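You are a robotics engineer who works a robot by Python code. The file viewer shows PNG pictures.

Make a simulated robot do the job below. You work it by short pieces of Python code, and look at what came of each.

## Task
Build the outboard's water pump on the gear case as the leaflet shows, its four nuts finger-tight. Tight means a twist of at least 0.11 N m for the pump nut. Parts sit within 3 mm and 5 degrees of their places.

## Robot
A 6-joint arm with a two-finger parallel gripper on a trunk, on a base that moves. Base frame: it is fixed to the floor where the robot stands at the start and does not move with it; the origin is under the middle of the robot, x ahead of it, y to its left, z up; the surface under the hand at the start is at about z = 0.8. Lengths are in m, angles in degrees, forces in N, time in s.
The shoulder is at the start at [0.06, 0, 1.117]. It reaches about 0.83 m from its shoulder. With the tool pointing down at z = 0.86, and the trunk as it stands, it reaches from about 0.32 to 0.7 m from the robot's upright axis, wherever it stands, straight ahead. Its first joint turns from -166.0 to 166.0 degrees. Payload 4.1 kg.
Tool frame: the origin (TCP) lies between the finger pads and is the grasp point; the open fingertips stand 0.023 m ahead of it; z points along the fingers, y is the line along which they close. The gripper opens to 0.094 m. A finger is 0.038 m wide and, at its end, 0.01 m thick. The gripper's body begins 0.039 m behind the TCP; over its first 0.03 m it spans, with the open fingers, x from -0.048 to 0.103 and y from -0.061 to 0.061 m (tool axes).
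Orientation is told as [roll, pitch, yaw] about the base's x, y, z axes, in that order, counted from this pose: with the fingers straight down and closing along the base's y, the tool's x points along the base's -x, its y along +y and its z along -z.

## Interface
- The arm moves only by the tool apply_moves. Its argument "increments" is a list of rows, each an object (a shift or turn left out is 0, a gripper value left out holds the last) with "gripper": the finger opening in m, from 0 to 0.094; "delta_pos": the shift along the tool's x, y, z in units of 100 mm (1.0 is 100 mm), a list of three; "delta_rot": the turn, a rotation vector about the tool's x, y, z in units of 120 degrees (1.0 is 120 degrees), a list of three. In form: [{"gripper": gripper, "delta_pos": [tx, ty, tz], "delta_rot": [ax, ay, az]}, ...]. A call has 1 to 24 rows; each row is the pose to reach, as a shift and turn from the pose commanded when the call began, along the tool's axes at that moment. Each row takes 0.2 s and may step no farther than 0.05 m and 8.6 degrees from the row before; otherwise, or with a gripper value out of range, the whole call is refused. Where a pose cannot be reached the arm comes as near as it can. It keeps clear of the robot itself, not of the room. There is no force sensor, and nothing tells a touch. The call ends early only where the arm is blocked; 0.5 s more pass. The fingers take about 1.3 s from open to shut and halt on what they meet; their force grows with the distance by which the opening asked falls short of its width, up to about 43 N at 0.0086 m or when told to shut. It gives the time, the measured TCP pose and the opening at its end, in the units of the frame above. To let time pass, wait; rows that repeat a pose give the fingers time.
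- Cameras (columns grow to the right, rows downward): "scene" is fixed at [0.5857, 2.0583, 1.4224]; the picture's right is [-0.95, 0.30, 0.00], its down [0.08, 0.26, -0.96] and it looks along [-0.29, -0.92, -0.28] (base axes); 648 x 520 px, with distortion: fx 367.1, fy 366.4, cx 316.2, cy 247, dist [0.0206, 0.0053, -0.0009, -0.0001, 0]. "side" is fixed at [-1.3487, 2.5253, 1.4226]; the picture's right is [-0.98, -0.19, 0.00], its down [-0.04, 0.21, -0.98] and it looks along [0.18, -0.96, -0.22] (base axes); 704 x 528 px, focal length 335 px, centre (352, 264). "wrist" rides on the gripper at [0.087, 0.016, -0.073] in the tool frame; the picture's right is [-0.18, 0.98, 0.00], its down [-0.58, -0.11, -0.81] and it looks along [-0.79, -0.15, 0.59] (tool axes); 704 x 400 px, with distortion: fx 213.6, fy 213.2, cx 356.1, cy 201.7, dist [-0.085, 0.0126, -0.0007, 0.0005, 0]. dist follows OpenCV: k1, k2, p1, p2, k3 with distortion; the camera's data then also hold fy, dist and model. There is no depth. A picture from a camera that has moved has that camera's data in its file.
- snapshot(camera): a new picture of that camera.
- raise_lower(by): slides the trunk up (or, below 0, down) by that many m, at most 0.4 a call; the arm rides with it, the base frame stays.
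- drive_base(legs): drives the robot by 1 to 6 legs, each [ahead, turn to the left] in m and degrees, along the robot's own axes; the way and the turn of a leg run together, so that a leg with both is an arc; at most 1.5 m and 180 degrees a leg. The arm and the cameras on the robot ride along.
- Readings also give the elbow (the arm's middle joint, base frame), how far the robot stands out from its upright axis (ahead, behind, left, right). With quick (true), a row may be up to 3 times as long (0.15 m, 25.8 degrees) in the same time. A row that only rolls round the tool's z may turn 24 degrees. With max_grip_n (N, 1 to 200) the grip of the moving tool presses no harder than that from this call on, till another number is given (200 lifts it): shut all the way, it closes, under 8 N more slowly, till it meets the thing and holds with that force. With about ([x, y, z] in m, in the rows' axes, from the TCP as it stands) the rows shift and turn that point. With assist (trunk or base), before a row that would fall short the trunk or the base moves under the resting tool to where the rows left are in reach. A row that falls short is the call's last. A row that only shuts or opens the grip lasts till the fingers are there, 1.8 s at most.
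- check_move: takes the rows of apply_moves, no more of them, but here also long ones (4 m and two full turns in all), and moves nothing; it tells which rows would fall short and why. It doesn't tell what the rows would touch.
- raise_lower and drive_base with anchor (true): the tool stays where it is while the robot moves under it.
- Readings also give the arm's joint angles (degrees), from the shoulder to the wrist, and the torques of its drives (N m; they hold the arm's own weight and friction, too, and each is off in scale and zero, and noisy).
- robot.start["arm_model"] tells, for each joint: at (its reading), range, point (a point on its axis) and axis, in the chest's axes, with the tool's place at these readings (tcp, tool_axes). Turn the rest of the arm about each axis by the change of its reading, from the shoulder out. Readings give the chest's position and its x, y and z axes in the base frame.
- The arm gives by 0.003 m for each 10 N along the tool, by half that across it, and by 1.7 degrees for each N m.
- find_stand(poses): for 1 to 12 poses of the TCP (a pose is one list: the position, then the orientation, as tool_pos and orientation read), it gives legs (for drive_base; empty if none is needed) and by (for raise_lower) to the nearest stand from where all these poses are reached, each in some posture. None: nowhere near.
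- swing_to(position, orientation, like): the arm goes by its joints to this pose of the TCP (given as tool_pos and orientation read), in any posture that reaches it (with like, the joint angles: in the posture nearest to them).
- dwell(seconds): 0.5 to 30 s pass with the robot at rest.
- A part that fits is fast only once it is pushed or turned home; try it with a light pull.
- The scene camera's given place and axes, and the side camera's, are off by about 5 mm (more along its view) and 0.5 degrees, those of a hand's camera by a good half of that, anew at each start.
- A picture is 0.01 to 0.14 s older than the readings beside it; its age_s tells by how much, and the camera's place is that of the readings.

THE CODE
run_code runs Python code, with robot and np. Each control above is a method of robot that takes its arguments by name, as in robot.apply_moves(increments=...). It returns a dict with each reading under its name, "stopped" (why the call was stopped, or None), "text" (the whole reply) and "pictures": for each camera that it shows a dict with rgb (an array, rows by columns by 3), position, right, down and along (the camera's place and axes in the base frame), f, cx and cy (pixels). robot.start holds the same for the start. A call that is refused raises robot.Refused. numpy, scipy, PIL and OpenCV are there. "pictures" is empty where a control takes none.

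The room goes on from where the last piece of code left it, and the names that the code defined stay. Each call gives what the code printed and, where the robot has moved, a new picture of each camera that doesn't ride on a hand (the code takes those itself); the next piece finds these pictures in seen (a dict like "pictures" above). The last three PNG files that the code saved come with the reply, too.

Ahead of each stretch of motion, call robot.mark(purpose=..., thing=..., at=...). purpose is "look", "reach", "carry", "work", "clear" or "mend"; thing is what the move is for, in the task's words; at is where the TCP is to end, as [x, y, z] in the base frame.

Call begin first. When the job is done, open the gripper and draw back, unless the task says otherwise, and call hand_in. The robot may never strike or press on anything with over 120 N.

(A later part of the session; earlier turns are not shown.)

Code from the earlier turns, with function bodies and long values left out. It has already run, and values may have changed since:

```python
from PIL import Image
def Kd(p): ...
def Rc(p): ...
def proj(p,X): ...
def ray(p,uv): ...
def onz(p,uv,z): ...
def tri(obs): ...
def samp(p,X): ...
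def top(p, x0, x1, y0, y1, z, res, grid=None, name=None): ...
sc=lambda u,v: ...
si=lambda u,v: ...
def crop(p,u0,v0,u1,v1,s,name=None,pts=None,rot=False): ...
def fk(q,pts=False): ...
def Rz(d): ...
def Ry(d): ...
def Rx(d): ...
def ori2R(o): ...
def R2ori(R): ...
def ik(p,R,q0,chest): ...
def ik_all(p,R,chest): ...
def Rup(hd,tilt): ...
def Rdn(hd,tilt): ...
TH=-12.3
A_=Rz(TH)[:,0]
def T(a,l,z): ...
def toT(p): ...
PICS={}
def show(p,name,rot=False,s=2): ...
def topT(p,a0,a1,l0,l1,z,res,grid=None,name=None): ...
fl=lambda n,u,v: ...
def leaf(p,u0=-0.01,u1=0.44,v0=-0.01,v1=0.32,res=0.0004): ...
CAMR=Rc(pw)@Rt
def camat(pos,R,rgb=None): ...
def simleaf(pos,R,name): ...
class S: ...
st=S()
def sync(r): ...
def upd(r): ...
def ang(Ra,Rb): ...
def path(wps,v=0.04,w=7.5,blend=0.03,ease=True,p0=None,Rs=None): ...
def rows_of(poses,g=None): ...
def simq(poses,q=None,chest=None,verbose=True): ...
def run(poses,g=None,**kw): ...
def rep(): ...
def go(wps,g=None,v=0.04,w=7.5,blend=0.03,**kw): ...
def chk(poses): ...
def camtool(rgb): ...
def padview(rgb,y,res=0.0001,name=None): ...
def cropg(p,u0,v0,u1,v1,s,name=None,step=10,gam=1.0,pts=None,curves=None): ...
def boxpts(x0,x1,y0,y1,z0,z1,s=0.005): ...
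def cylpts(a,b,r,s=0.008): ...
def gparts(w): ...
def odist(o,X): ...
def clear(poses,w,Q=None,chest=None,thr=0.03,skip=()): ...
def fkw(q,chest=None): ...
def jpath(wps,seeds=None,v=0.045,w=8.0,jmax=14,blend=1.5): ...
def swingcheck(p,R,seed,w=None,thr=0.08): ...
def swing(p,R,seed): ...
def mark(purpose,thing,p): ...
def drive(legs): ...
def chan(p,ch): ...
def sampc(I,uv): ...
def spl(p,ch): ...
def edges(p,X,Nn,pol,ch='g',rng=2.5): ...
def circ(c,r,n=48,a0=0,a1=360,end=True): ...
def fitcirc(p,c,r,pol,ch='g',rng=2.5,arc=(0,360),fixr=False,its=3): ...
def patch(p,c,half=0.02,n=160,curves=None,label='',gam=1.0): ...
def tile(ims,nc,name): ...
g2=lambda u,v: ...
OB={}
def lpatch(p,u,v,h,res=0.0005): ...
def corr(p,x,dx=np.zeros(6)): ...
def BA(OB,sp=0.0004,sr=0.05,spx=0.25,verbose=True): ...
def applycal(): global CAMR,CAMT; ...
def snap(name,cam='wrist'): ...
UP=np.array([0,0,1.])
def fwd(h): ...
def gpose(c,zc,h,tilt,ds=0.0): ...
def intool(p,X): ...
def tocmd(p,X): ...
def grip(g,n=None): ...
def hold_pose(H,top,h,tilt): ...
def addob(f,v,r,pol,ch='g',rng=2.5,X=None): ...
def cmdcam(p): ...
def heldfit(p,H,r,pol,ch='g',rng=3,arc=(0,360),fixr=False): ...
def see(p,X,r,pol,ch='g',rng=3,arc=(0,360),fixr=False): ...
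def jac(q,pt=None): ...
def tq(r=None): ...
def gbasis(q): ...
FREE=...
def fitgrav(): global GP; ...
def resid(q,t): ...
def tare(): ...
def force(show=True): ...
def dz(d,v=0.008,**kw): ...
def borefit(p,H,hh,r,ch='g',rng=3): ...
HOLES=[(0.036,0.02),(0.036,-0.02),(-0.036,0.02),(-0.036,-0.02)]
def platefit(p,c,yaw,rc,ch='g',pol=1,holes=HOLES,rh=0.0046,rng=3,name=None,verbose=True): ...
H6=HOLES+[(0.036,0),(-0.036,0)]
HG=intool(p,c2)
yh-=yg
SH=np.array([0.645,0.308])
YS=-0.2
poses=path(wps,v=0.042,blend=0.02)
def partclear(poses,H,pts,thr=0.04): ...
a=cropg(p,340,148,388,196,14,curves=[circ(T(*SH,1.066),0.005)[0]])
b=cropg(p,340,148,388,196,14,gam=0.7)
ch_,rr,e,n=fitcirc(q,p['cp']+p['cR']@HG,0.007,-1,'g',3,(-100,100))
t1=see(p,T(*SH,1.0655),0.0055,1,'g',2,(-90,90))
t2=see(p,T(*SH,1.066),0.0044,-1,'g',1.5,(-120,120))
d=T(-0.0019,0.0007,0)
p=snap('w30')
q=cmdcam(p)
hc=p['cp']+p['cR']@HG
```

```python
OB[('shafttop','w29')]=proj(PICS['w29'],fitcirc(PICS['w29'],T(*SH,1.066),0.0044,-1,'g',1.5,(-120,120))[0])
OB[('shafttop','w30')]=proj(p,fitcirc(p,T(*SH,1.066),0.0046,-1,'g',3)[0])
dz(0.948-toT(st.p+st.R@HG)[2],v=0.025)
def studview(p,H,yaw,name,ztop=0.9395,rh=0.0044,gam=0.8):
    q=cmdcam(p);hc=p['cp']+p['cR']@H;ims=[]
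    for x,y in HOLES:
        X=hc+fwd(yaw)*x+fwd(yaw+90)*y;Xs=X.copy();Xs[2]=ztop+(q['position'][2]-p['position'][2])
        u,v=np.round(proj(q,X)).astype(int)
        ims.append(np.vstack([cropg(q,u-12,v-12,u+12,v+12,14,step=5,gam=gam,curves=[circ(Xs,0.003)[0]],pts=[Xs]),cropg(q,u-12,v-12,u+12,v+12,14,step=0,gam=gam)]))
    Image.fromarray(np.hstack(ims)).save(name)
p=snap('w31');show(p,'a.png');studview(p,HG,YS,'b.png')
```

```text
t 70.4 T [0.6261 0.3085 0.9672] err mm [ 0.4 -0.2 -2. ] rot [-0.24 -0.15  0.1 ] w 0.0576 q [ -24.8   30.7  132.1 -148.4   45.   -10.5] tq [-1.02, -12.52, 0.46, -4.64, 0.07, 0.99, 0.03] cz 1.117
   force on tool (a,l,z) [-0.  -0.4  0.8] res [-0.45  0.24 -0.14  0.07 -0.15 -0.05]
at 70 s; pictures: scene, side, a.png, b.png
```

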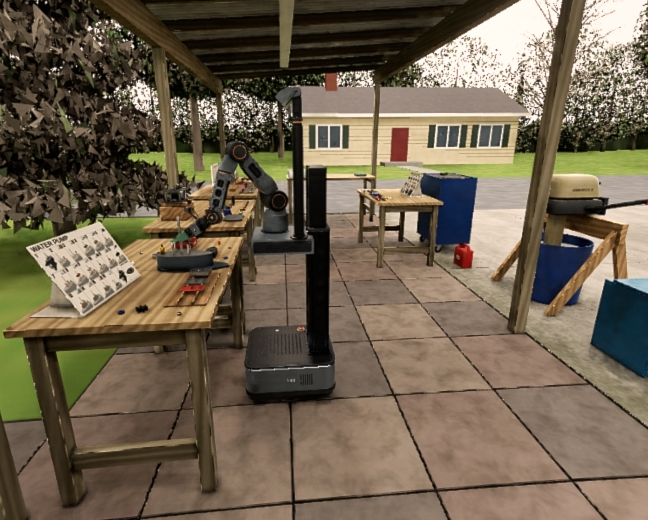

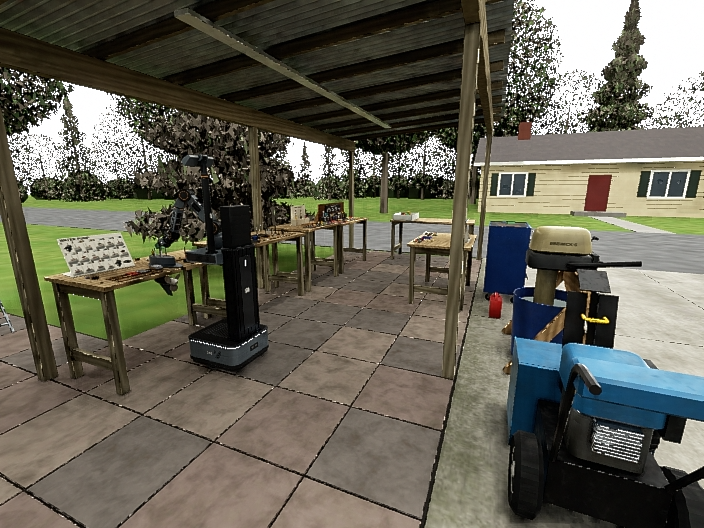

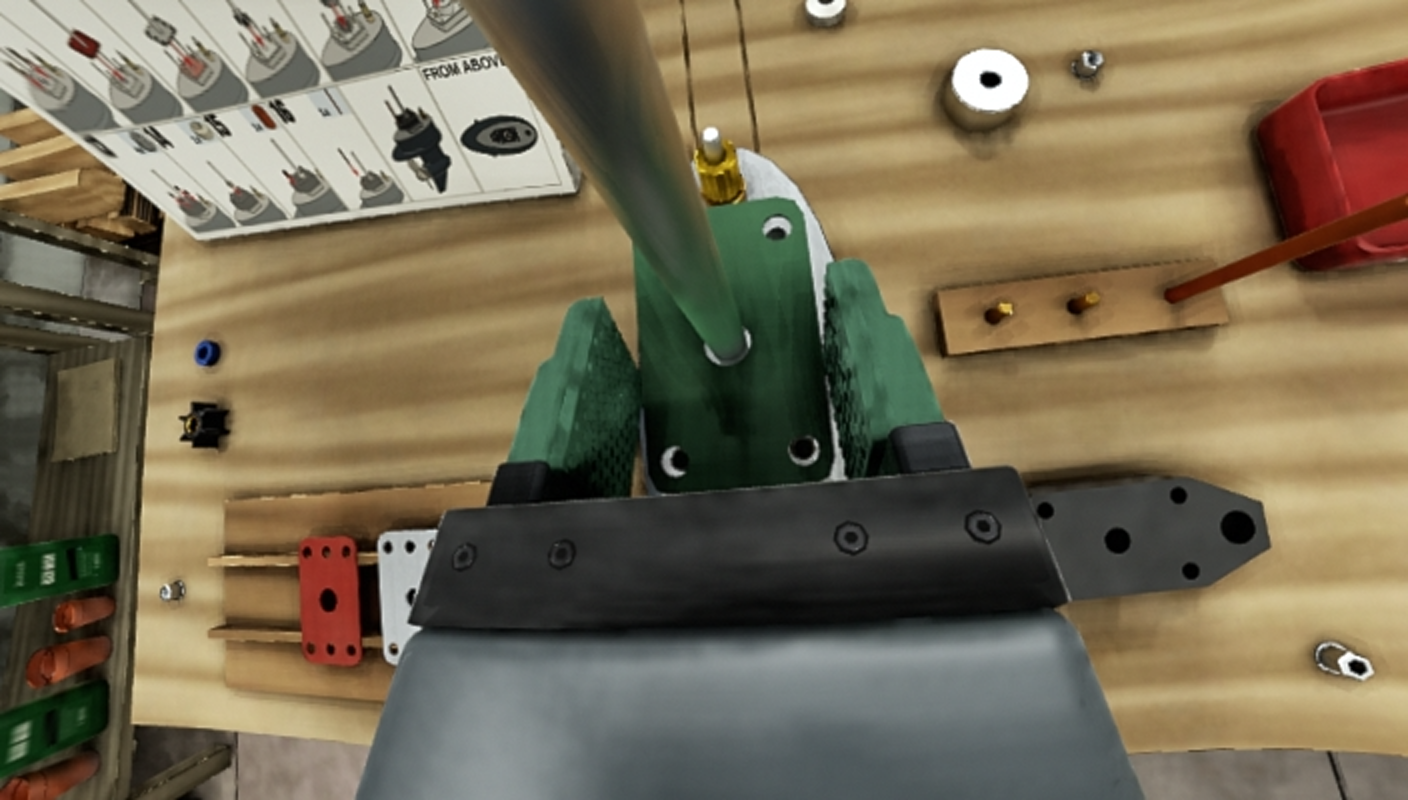

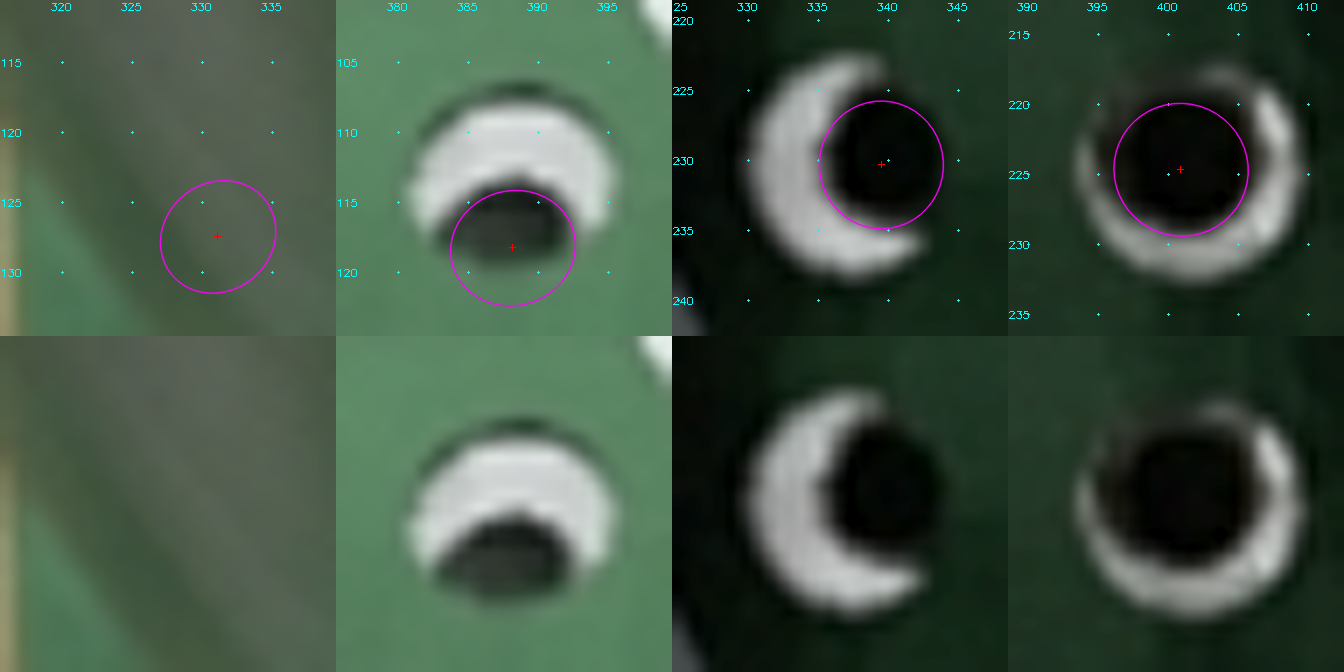

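```python
d=T(0.0004,0,0)
run([(st.p+d-UP*z,st.R) for z in (0.002,0.006,0.010,0.016)]);F=force()
p=snap('w32');q=cmdcam(p)
cropg(p,290,90,440,260,5,'a.png',gam=0.8,curves=[circ(p['position']-q['position']+p['cp']+p['cR']@HG+fwd(YS)*x+fwd(YS+90)*y,0.0044)[0] for x,y in HOLES])
```

```text
t 71.6 T [0.6269 0.3077 0.9533] err mm [ 0.9 -1.   0.1] rot [-0.24 -0.15  0.2 ] w 0.0576 q [ -24.7   33.6  131.3 -149.6   46.8   -9. ] tq [-0.47, -13.44, 0.33, -4.34, 0.02, 1.1, 0.06] cz 1.117
   force on tool (a,l,z) [-0.4 -0.   0.4] res [ 0.1  -0.29 -0.1  -0.   -0.04 -0.02]
at 72 s; pictures: scene, side, a.png
```

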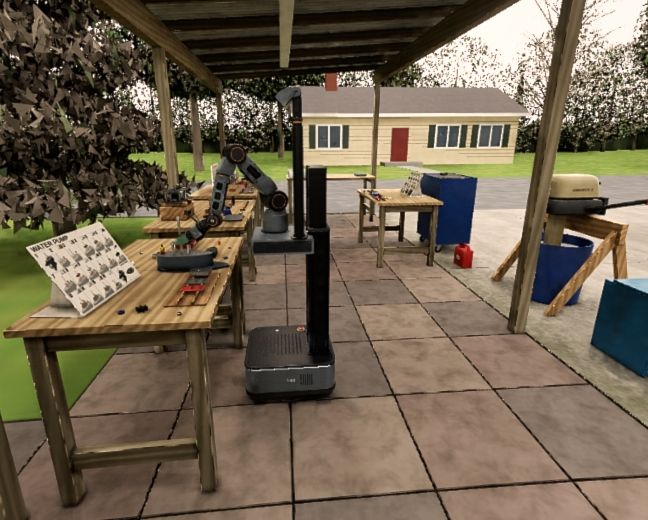

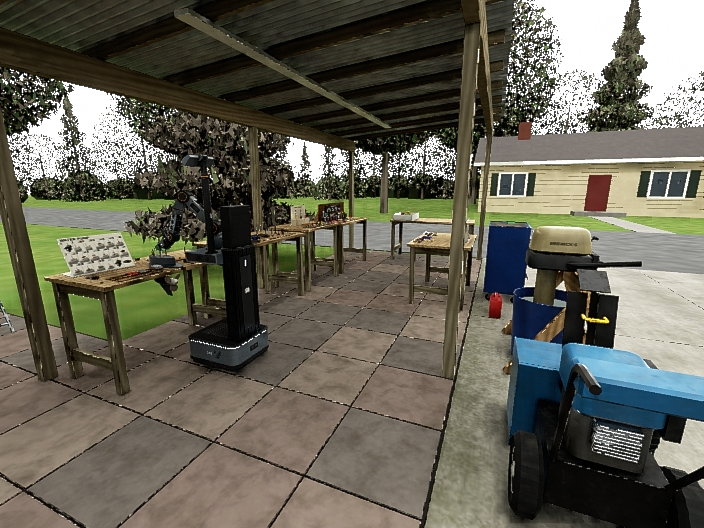

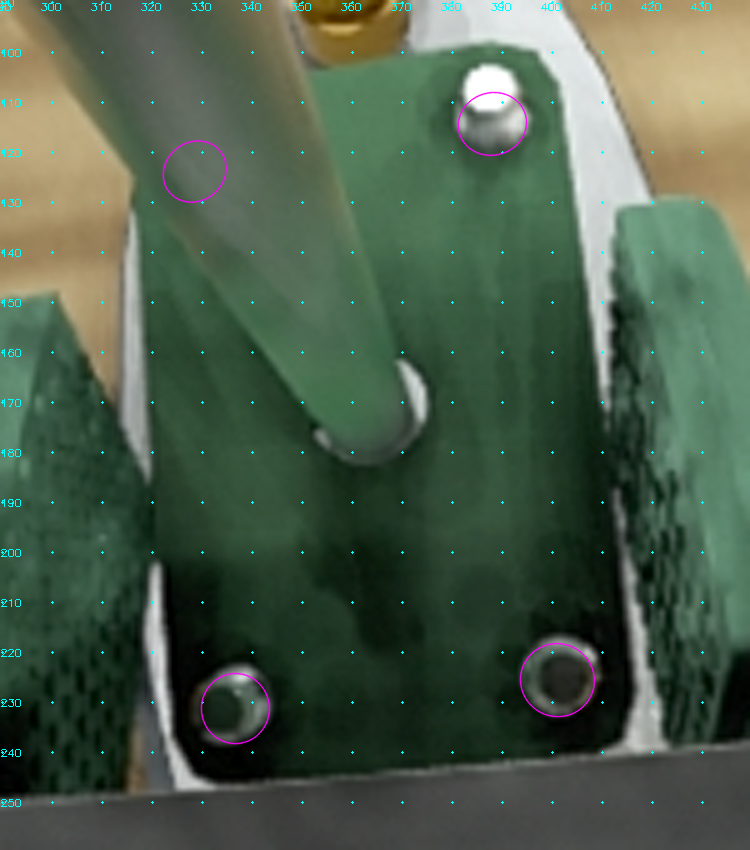

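```python
dz(0.9062-st.p[2],v=0.015)
p=snap('w33');cropg(p,290,70,440,260,4,'b.png',gam=0.8)
F=force(False)
if np.abs(F).max()<4:
    mark('clear','green gasket',st.p-A_*0.03+UP*0.07)
    grip(0.07)
    p=snap('w34');show(p,'a.png')
    platefit(p,T(*SH,0.878),YS,0,'g',0,rng=2)
```

```text
t 72.9 T [0.6252 0.3098 0.9045] err mm [-0.9  1.1 -1.7] rot [-0.24 -0.15  0.1 ] w 0.0576 q [ -24.8   42.9  128.4 -152.1   52.5   -4.9] tq [-0.53, -14.0, 0.41, -3.75, 0.01, 0.98, 0.04] cz 1.117
   force on tool (a,l,z) [-1.7 -0.5  2. ] res [ 0.04  0.23 -0.31 -0.06 -0.17 -0.04]
t 73.7 T [0.6252 0.3099 0.9044] err mm [-0.8  1.2 -1.8] rot [-0.24 -0.15  0.1 ] w 0.0698 q [ -24.8   43.   128.4 -152.1   52.5   -4.9] tq [-0.5, -14.04, 0.51, -3.35, 0.04, 1.06, 0.06] cz 1.117
   (0.036, 0.02) [ 1.27 -0.72] 4.21 0.41 34 
   (0.036, -0.02) [-0.76 -0.44] 5.03 0.41 32 
   (-0.036, 0.02) [-2.18 -0.09] 4.49 0.22 28 
   (-0.036, -0.02) [-0.71  0.04] 3.32 0.47 27 X
plate 0.6441 0.3075 yaw -0.58 scale 1.0261 res [1.21 1.06 0.59] z if scale 1 0.8815
at 74 s; pictures: scene, side, b.png, a.png
```

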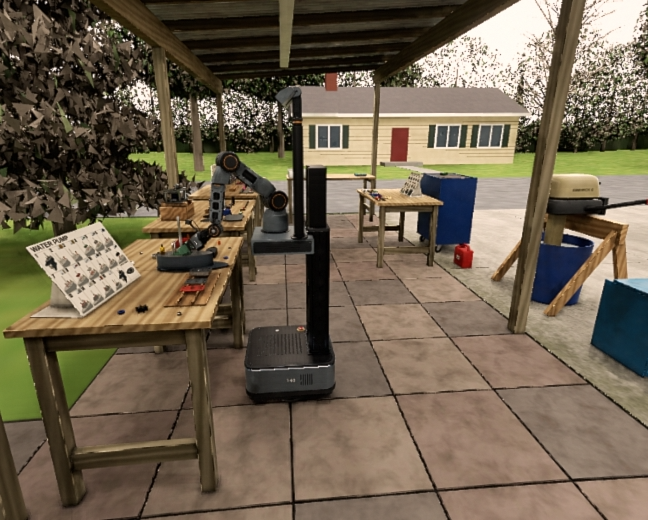

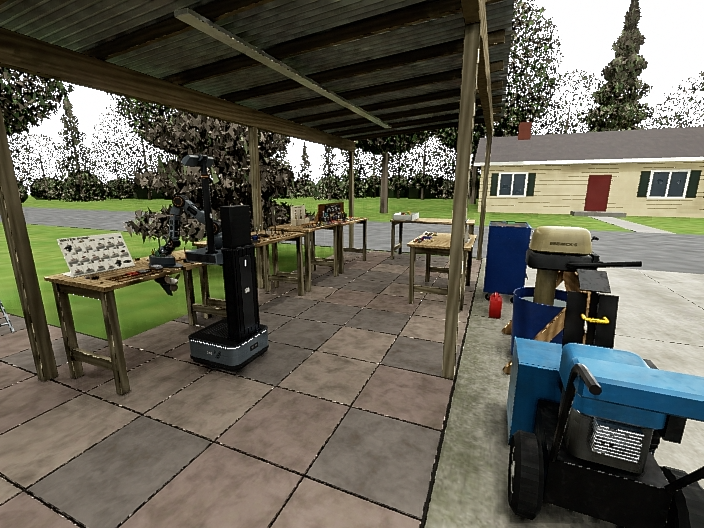

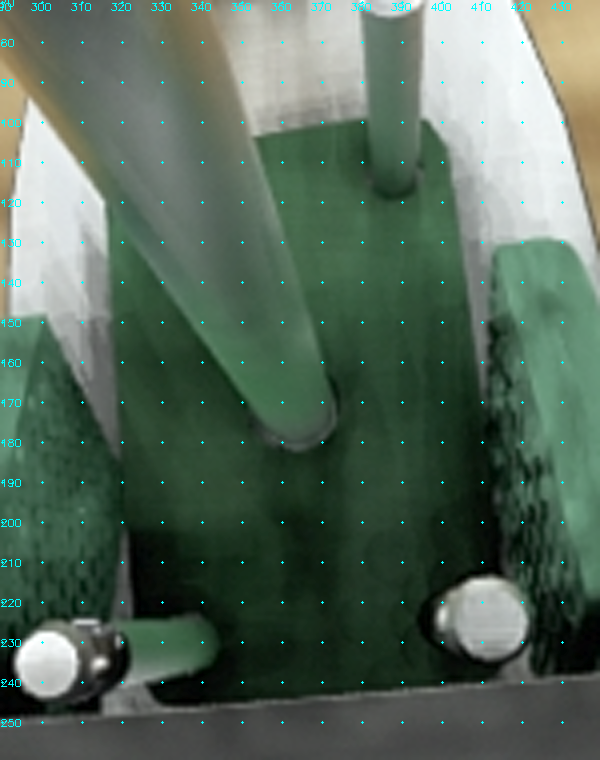

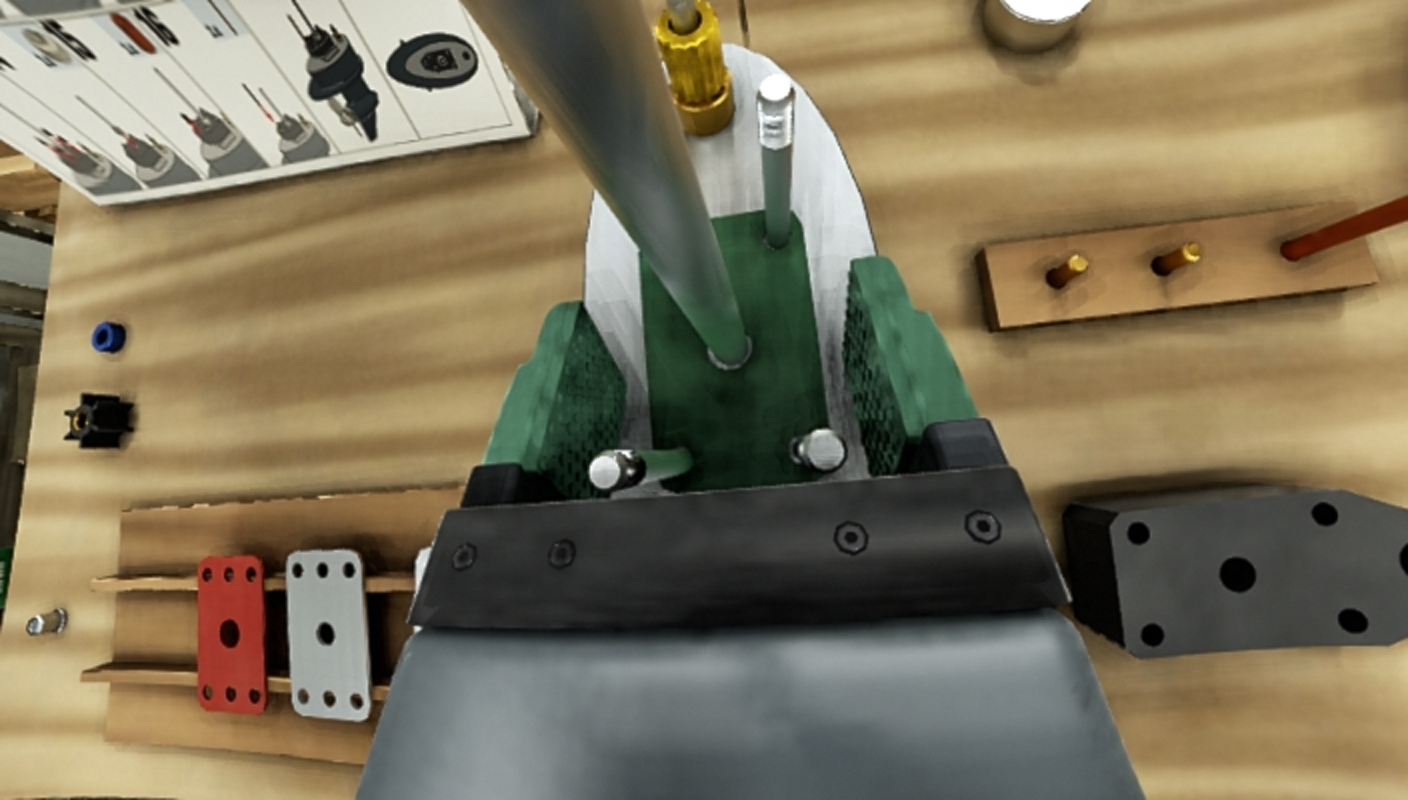

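```python
def rect(c,yaw,hl=0.047,hw=0.029):
    pts=np.array([(hl,hw),(hl,-hw),(-hl,-hw),(-hl,hw),(hl,hw)])
    pts=np.vstack([np.linspace(pts[i],pts[i+1],12) for i in range(4)])
    return c+pts[:,:1]*fwd(yaw)+pts[:,1:]*fwd(yaw+90)
cropg(p,290,70,440,260,4,'b.png',gam=0.7,curves=[rect(T(*SH,0.8775),YS)])
pg,Rg=gpose((0.5282,0.4516),0.8235,-6.03,60,0.008)
wps=[(T(0.56,0.309,0.948),st.R),(T(0.52,0.44,0.935),Rg),(pg+UP*0.035,Rg)]
poses=path(wps,v=0.035,blend=0.015);Q,E=simq(poses);clear(poses,0.072,Q,thr=0.03);assert E.max()<1
mark('reach','pump base',pg)
run(poses,0.074);FREE.append((st.q,tq()))
p=snap('w35');show(p,'a.png')
cb_,yb,sb=platefit(p,T(0.5282,0.4516,0.835),-6,0.012,'g',1,holes=H6,rh=0.0043)
```

```text
n 9 maxerr 0.0 maxstep [7. 6. 6. 9. 1. 3.] min [ -58.   31.  122. -151.   53.  -15.] max [ -26.   48.  141. -110.   56.   -4.] end [ -58.   48.  122. -110.   56.  -11.]
clear: fing-case 11.2@0, fing-NR 11.2@1, fing-NL 12.8@0, body-NL 20.6@0, body-NR 20.7@0, cam-shaft 25.0@0, body-case 25.1@0, fing-shaft 29.6@0
t 76.0 T [0.5111 0.4547 0.886 ] err mm [ 0.3  1.3 -0.2] rot [-0.17 -0.05  0.27] w 0.0734 q [ -58.5   47.8  122.3 -109.7   56.3  -10.9] tq [-0.48, -13.57, 0.33, -3.26, -0.14, 0.94, 0.13] cz 1.117
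   (0, 0) [-1.08 -0.05] 12.34 0.11 48 
   (0.036, 0.02) [-0.99 -0.01] 4.4 0.11 48 
   (0.036, -0.02) [-1.07 -0.07] 4.42 0.08 48 
   (-0.036, 0.02) [-1.2   0.03] 4.45 0.09 48 
   (-0.036, -0.02) [-1.22 -0.2 ] 4.42 0.08 48 
   (0.036, 0) [-0.95 -0.08] 4.36 0.08 48 
   (-0.036, 0) [-1.24 -0.11] 4.48 0.09 48 
plate 0.5271 0.4515 yaw -5.97 scale 1.0031 res [0.03 0.02 0.09 0.05 0.05 0.05 0.04] z if scale 1 0.8355
at 76 s; pictures: scene, side, b.png, a.png
```

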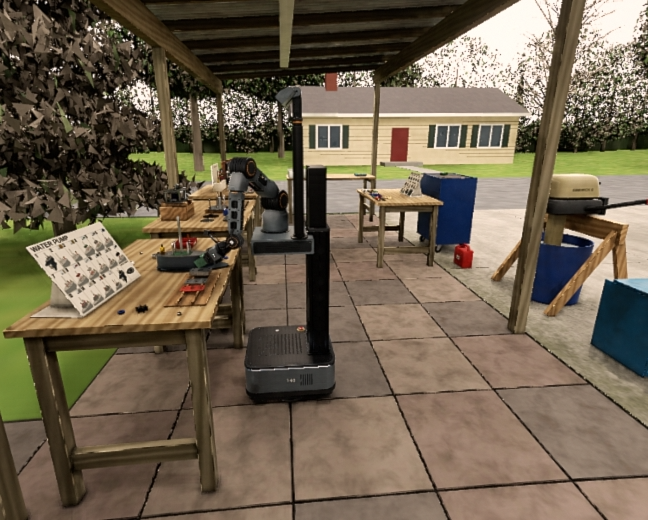

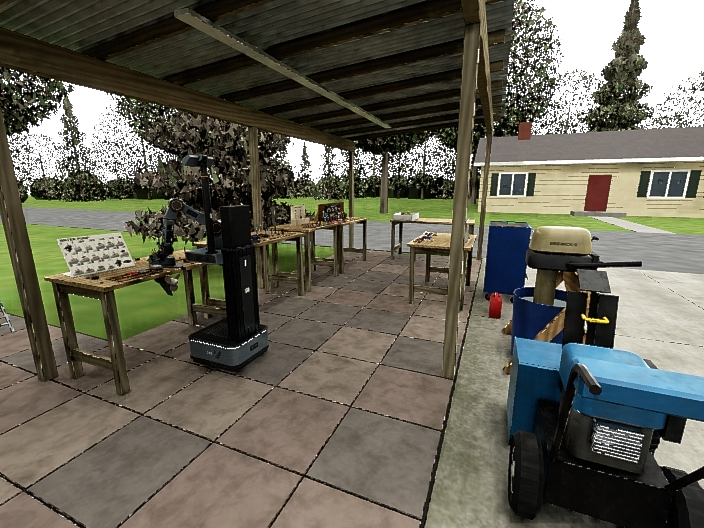

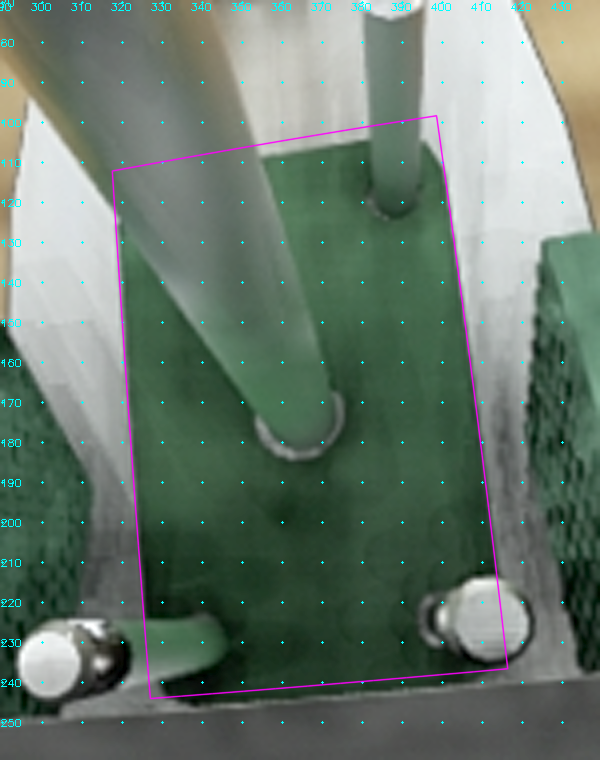

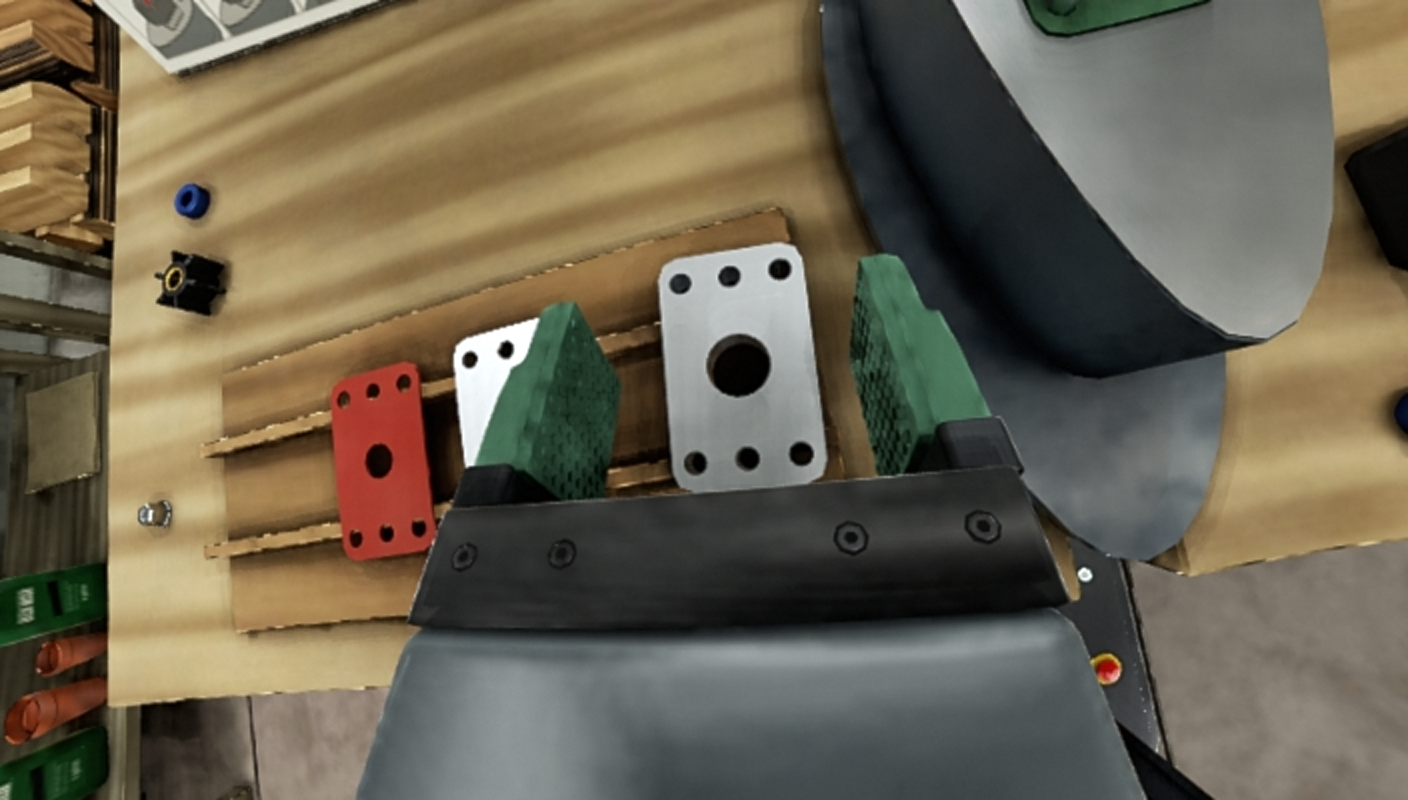

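```python
c=toT(tocmd(p,cb_));print(c)
pg,Rg=gpose(c,c[2]-0.012,yb,60,0.008)
go([(pg,Rg)],v=0.018)
grip(0.0,35)
def platehold(p,c,yaw,rc,ch,pol,holes,rh=0.0044):
    c2,y2,s2=platefit(p,c,yaw,rc,ch,pol,holes=holes,rh=rh,verbose=False)
    z=p['position'][2]-(p['position'][2]-c2[2])/s2
    c2,y2,s2=platefit(p,T(*toT(c2)[:2],z),y2,rc,ch,pol,holes=holes,rh=rh,verbose=False)
    H=intool(p,c2);d=CAMR.T@Rc(p)@fwd(y2);yh=-np.degrees(np.arctan2(d[1],np.hypot(d[0],d[2])))
    print('H',H,'yaw in hand',yh);return H,yh
p=snap('w36');HP,yh=platehold(p,cb_,yb,0.0123,'g',1,H6)
p1,R1=hold_pose(HP,T(*SH,1.066+0.016+0.007),YS-yh,60)
wps=[(st.p+UP*0.07,st.R),(T(0.535,0.41,1.05),R1),(T(0.575,0.35,1.13),R1),(p1+UP*0.018,R1),(p1,R1)]
poses=path(wps,v=0.04,blend=0.02);Q,E=simq(poses);clear(poses,0.058,Q,thr=0.03);assert E.max()<1
partclear(poses,HP,boxpts(-0.048,0.048,-0.03,0.03,-0.016,0)@Rz(TH).T)
cropg(p,290,70,440,260,4,'b.png',gam=0.8)
```

```text
[0.5265 0.4514 0.8349]
t 76.9 T [0.5098 0.4527 0.8508] err mm [ 0.7 -0.5  0.2] rot [-0.17 -0.05  0.01] w 0.0734 q [ -58.4   54.2  119.6 -112.    57.5   -6.8] tq [-0.41, -15.14, 0.46, -2.31, -0.05, 0.95, 0.06] cz 1.117
t 78.0 T [0.5097 0.4529 0.8508] err mm [ 0.6 -0.3  0.2] rot [-0.17 -0.05  0.01] w 0.0577 q [ -58.5   54.2  119.6 -112.    57.5   -6.8] tq [-0.68, -14.79, 0.46, -2.64, -0.07, 0.96, 0.11] cz 1.117
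plate 0.5269 0.4495 yaw -5.78 scale 1.0015 res [0.04 0.04 0.08 0.03 0.08 0.02 0.03] z if scale 1 0.8352
plate 0.5269 0.4495 yaw -5.78 scale 1.0 res [0.04 0.04 0.08 0.03 0.08 0.02 0.04] z if scale 1 0.8352
H [-0.0052 -0.      0.0225] yaw in hand 0.07020346939093296
n 12 maxerr 0.0 maxstep [6. 7. 3. 9. 4. 6.] min [ -59.    1.  121. -125.   26.  -51.] max [ -24.   51.  136. -106.   57.   -9.] end [ -24.    8.  131. -125.   27.  -39.]
clear: fing-shaft 26.0@11
part: {'table': (np.float64(37.1), 0), 'shaft': (np.float64(7.0), 11)}
at 78 s; pictures: scene, side, b.png
```

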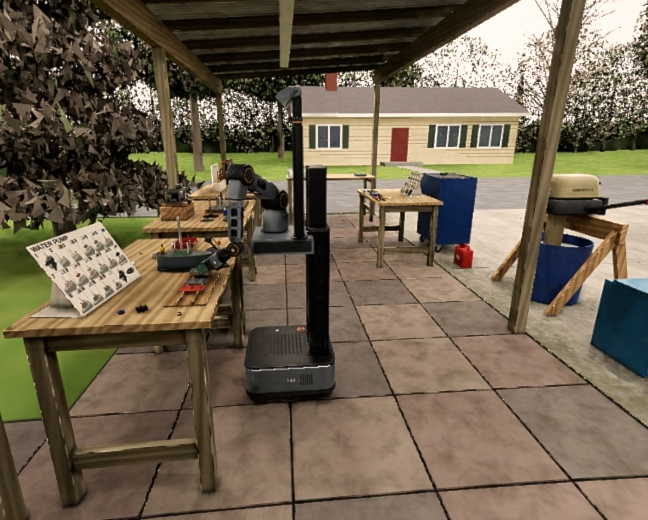

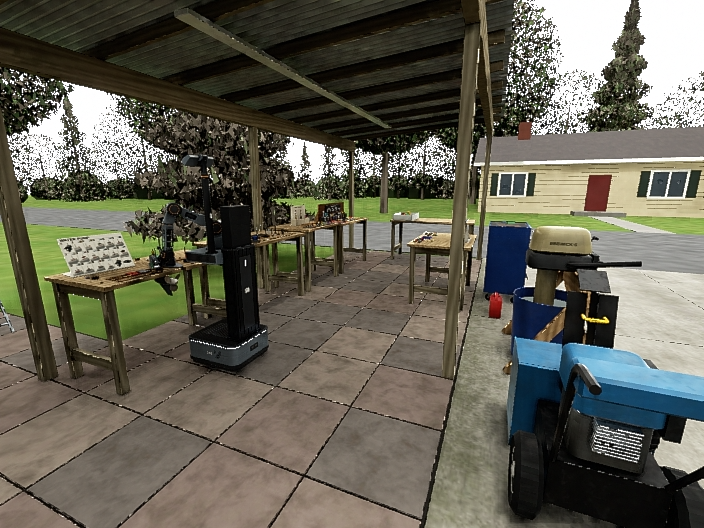

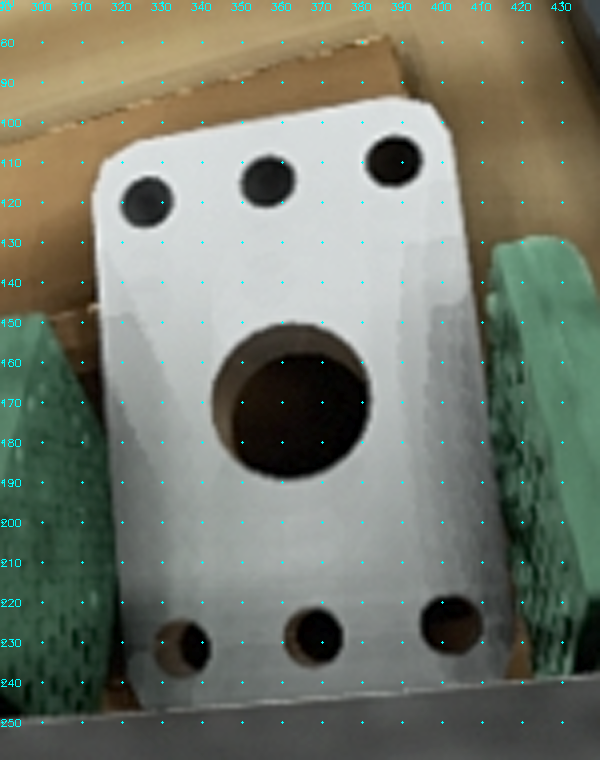

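```python
SHC=np.array([0.6435,0.3087])
p1,R1=hold_pose(HP,T(*SHC,1.066+0.016+0.007),YS-yh,60)
wps=[(st.p+UP*0.07,st.R),(T(0.535,0.41,1.05),R1),(T(0.575,0.35,1.13),R1),(p1+UP*0.018,R1),(p1,R1)]
mark('carry','pump base',hold_pose(HP,T(*SH,0.894),YS-yh,60)[0])
go(wps,v=0.04,blend=0.02);force()
p=snap('w37');q=cmdcam(p);hc=p['cp']+p['cR']@HP
cropg(q,290,70,440,260,5,'a.png',gam=0.9,curves=[circ(hc+fwd(YS)*x+fwd(YS+90)*y,0.0044)[0] for x,y in H6]+[circ(hc,0.0123)[0],circ(hc-UP*0.016,0.0123)[0],circ(hc-UP*0.023,0.0057)[0]])
```

```text
t 80.9 T [0.6258 0.309  1.1046] err mm [-0.8  0.2 -0.1] rot [-0.2   0.04 -0.18] w 0.0577 q [ -24.6    7.5  131.1 -125.    26.6  -38.9] tq [-0.96, -10.79, 0.38, -7.68, -0.19, 1.08, 0.03] cz 1.117
   force on tool (a,l,z) [ 2.5 -0.1 -3. ] res [-0.39 -1.38 -0.58 -0.03  0.18 -0.05]
at 81 s; pictures: scene, side, a.png
```

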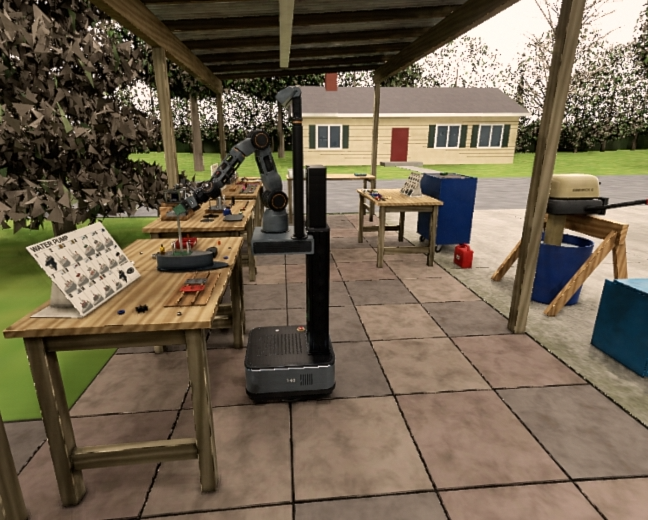

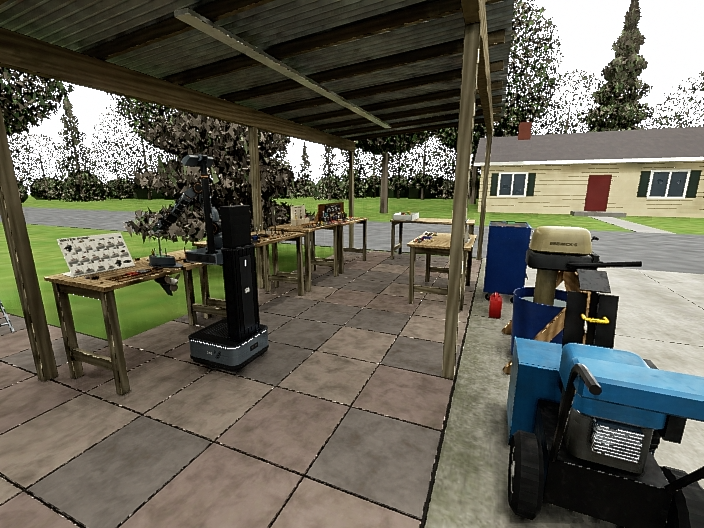

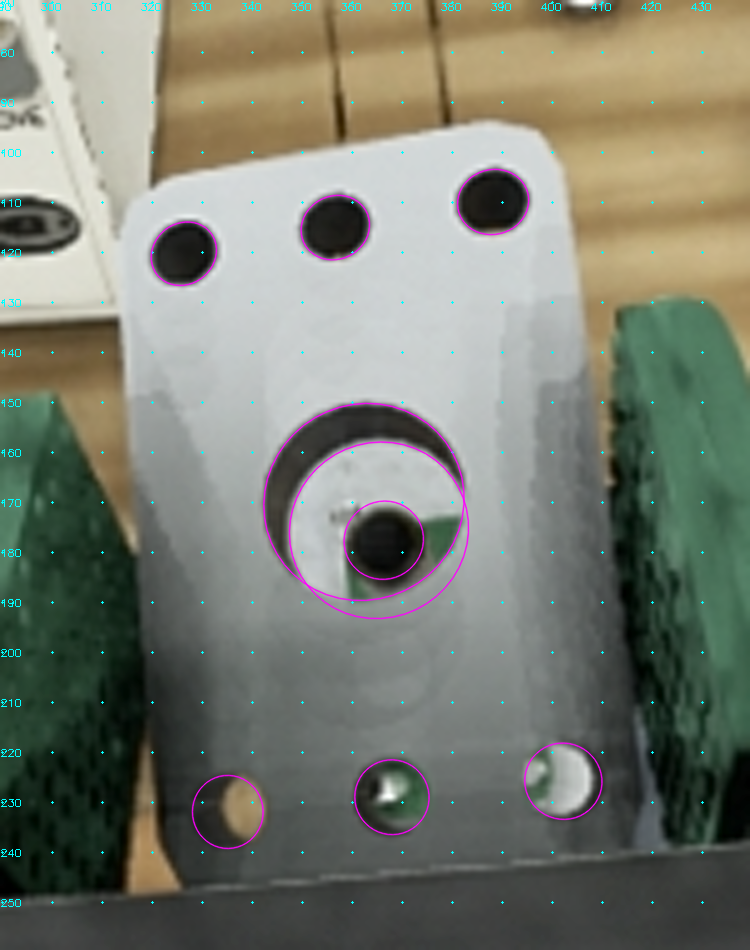

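```python
tare()
dz(0.961-toT(st.p+st.R@HP)[2],v=0.028)
p=snap('w38');studview(p,HP,YS,'b.png',gam=0.7)
q=cmdcam(p);hc=p['cp']+p['cR']@HP
cropg(q,290,70,440,260,5,'a.png',gam=0.9,curves=[circ(hc,0.0058)[0],circ(hc-UP*0.016,0.0058)[0]])
```

```text
t 82.6 T [0.6276 0.3096 0.9761] err mm [ 1.   0.8 -0.6] rot [-0.03  0.11  0.18] w 0.0577 q [ -24.7   29.2  131.8 -147.6   43.3  -11.7] tq [-0.48, -13.83, 0.43, -5.07, 0.01, 1.29, 0.03] cz 1.117
   force on tool (a,l,z) [-0.4  0.7  0.5] res [ 0.48  0.18  0.23  0.05 -0.02 -0.  ]
at 83 s; pictures: scene, side, b.png, a.png
```

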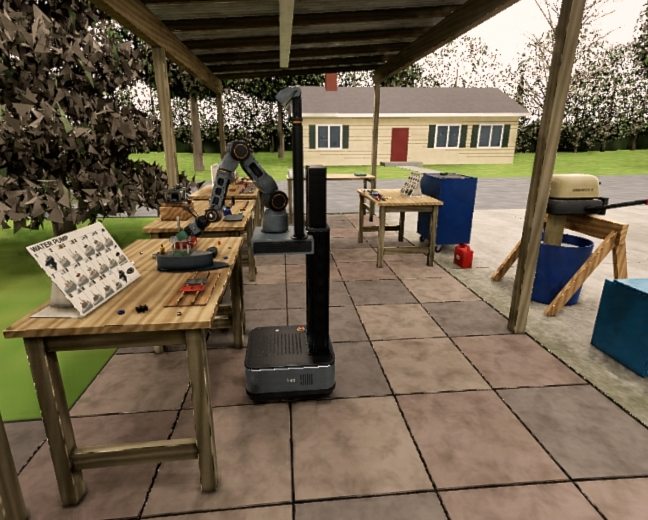

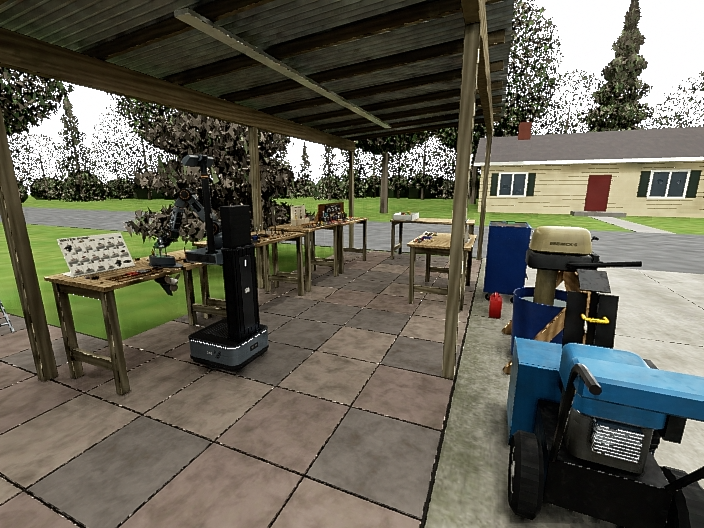

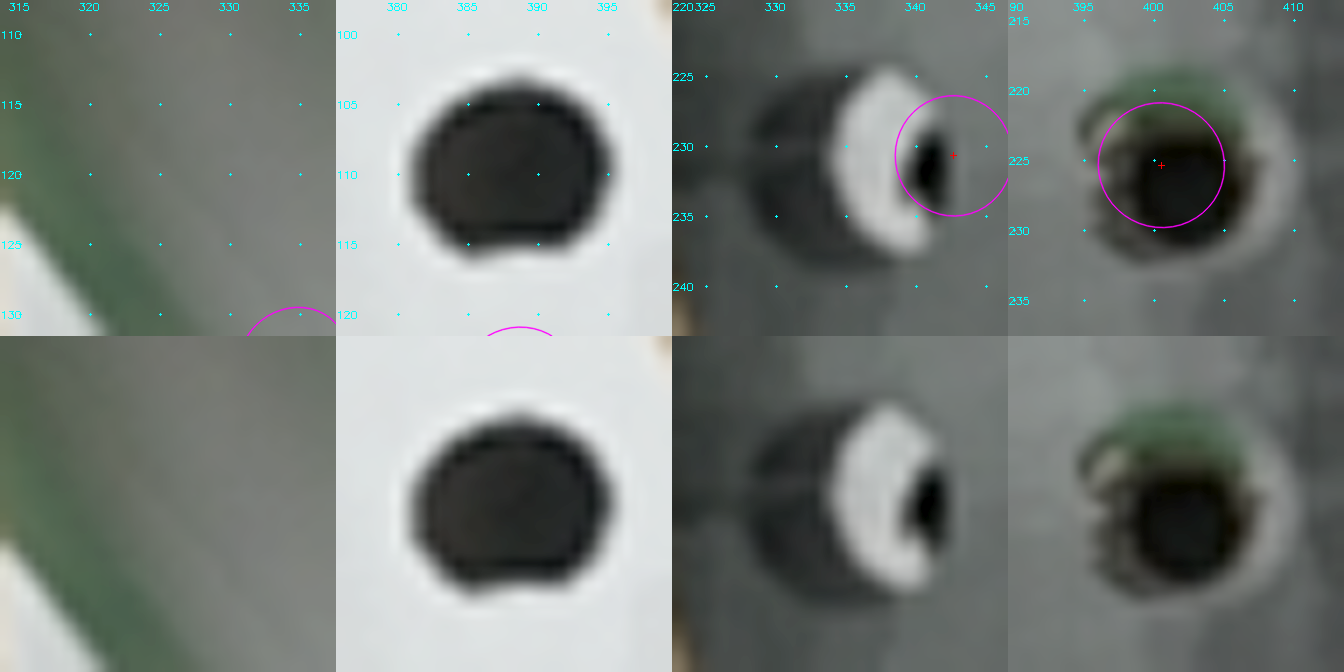

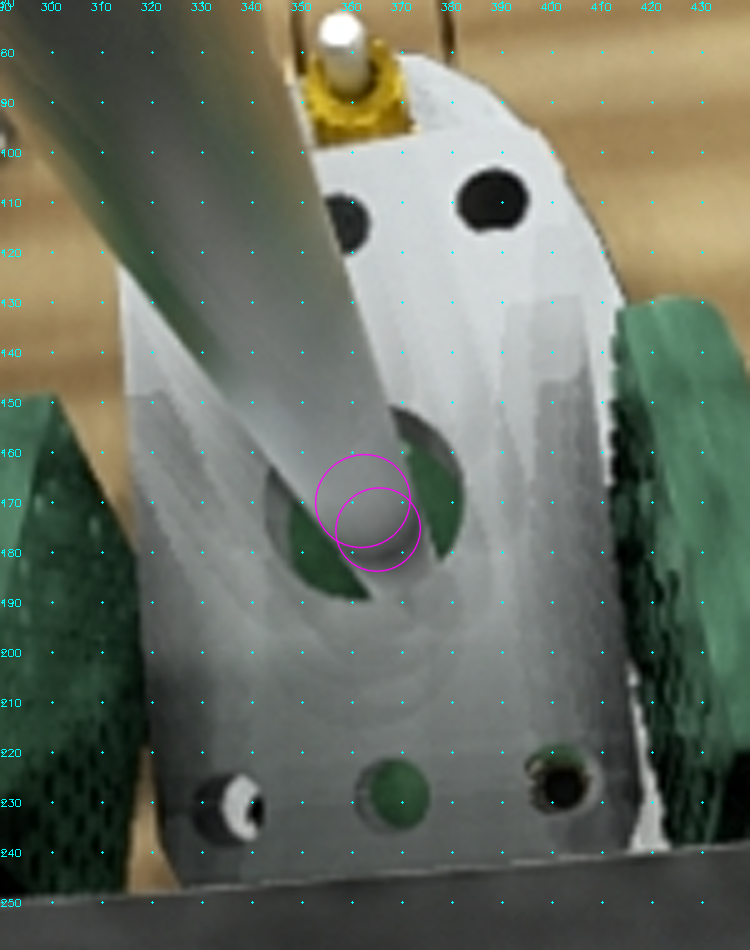

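```python
def studerr(p,H,yaw,obs,ztop=0.9395):
    hc=p['cp']+p['cR']@H;E=[]
    for (x,y),uv in obs:
        X=tocmd(p,onz(p,np.array(uv,float),ztop));e=toT(X-(hc+fwd(yaw)*x+fwd(yaw+90)*y))[:2];print((x,y),e*1000);E.append(e)
    return T(*np.mean(E,0),0)
d=studerr(p,HP,YS,[((-0.036,-0.02),(402.2,227.2)),((-0.036,0.02),(343.6,232))])
run([(st.p+d-UP*z,st.R) for z in (0.001,0.003,0.006,0.010,0.014)]);F=force()
p=snap('w39');studview(p,HP,YS,'b.png',gam=0.7)
```

```text
(-0.036, -0.02) [-1.3892 -1.0166]
(-0.036, 0.02) [-1.0156 -0.6209]
t 84.0 T [0.6256 0.3087 0.9631] err mm [0.2 0.7 0.4] rot [-0.1   0.02  0.4 ] w 0.0577 q [ -24.4   31.7  131.8 -149.4   45.3   -9.7] tq [0.01, -13.41, 0.41, -4.53, 0.26, 1.36, 0.05] cz 1.117
   force on tool (a,l,z) [-0.3  2.2  0.5] res [0.97 0.87 0.47 0.28 0.04 0.02]
at 84 s; pictures: scene, side, b.png
```

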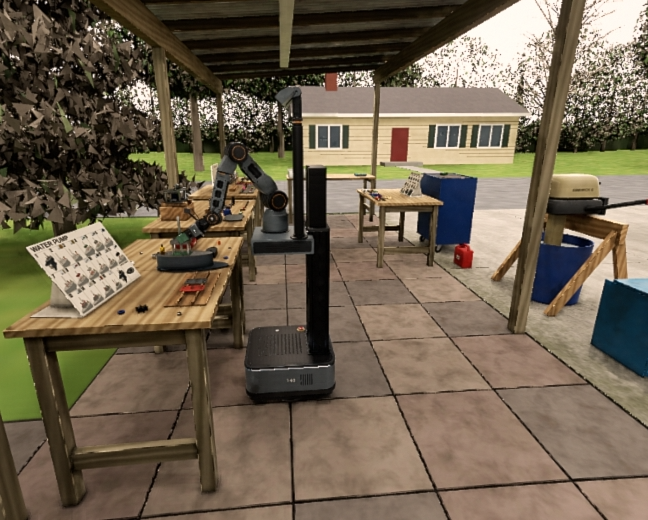

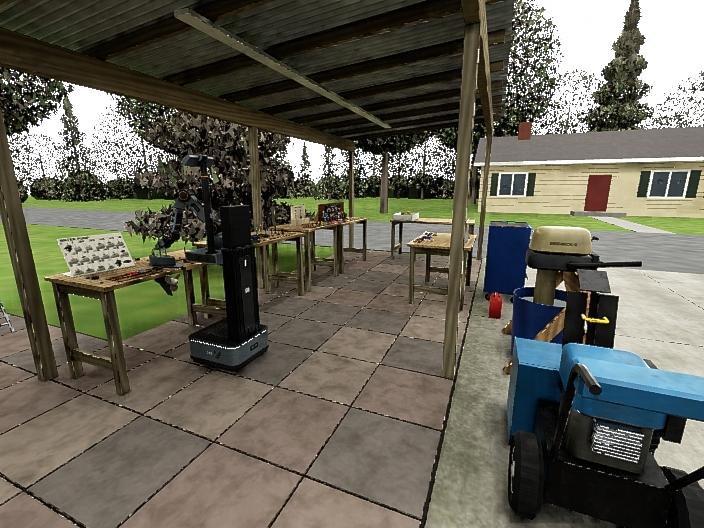

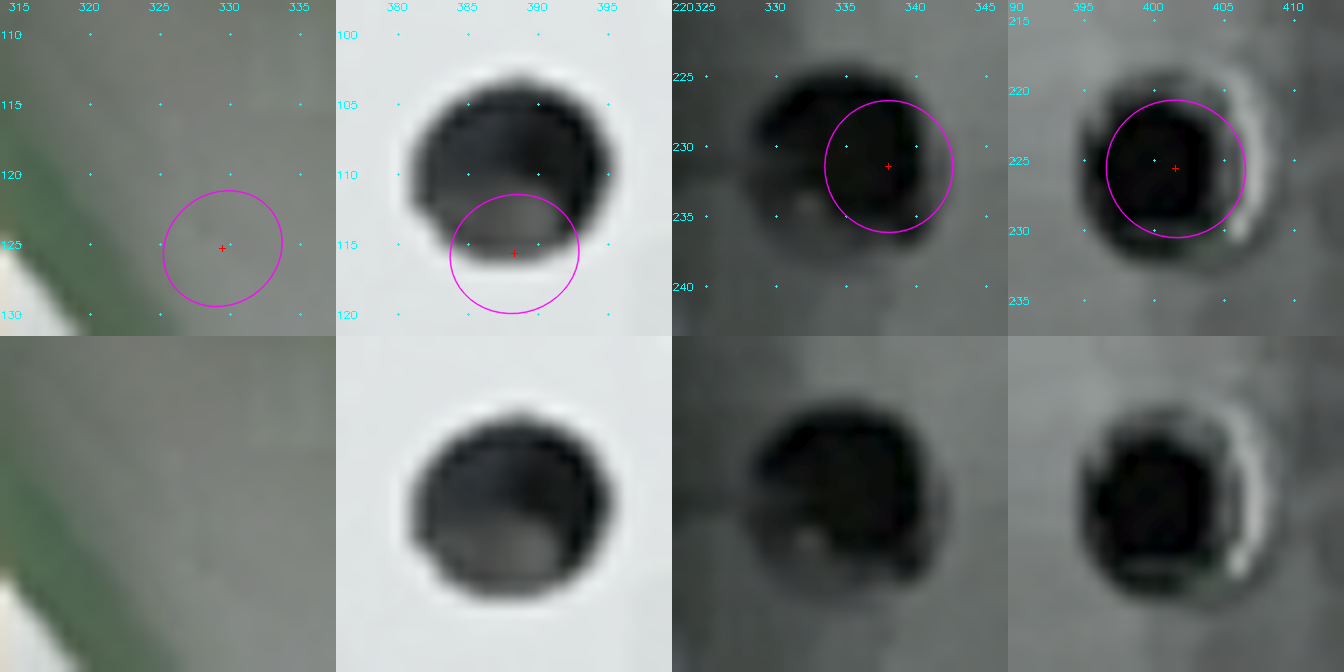

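```python
d=T(0,0.0008,0);z0=st.p[2]
run([(st.p+d-UP*z,st.R) for z in np.array([0.1,0.3,0.5,0.7,0.85,0.95,1.0])*(z0-0.9085)]);F=force()
p=snap('w40');q=cmdcam(p);hc=p['cp']+p['cR']@HP
cropg(q,290,70,440,260,5,'a.png',gam=0.9,curves=[circ(hc+fwd(YS)*x+fwd(YS+90)*y,0.0044)[0] for x,y in H6]+[circ(hc,0.0123)[0]])
```

```text
t 85.6 T [0.6257 0.3087 0.9088] err mm [ 0.3 -0.1  0.3] rot [-0.12 -0.08  0.2 ] w 0.0577 q [ -24.8   42.2  128.7 -152.    51.9   -5. ] tq [0.33, -11.93, 0.38, -2.06, 0.29, 0.61, 0.16] cz 1.1171
   force on tool (a,l,z) [0.2 2.2 5.3] res [ 1.29  3.59  2.01  0.25 -0.72  0.13]
at 86 s; pictures: scene, side, a.png
```

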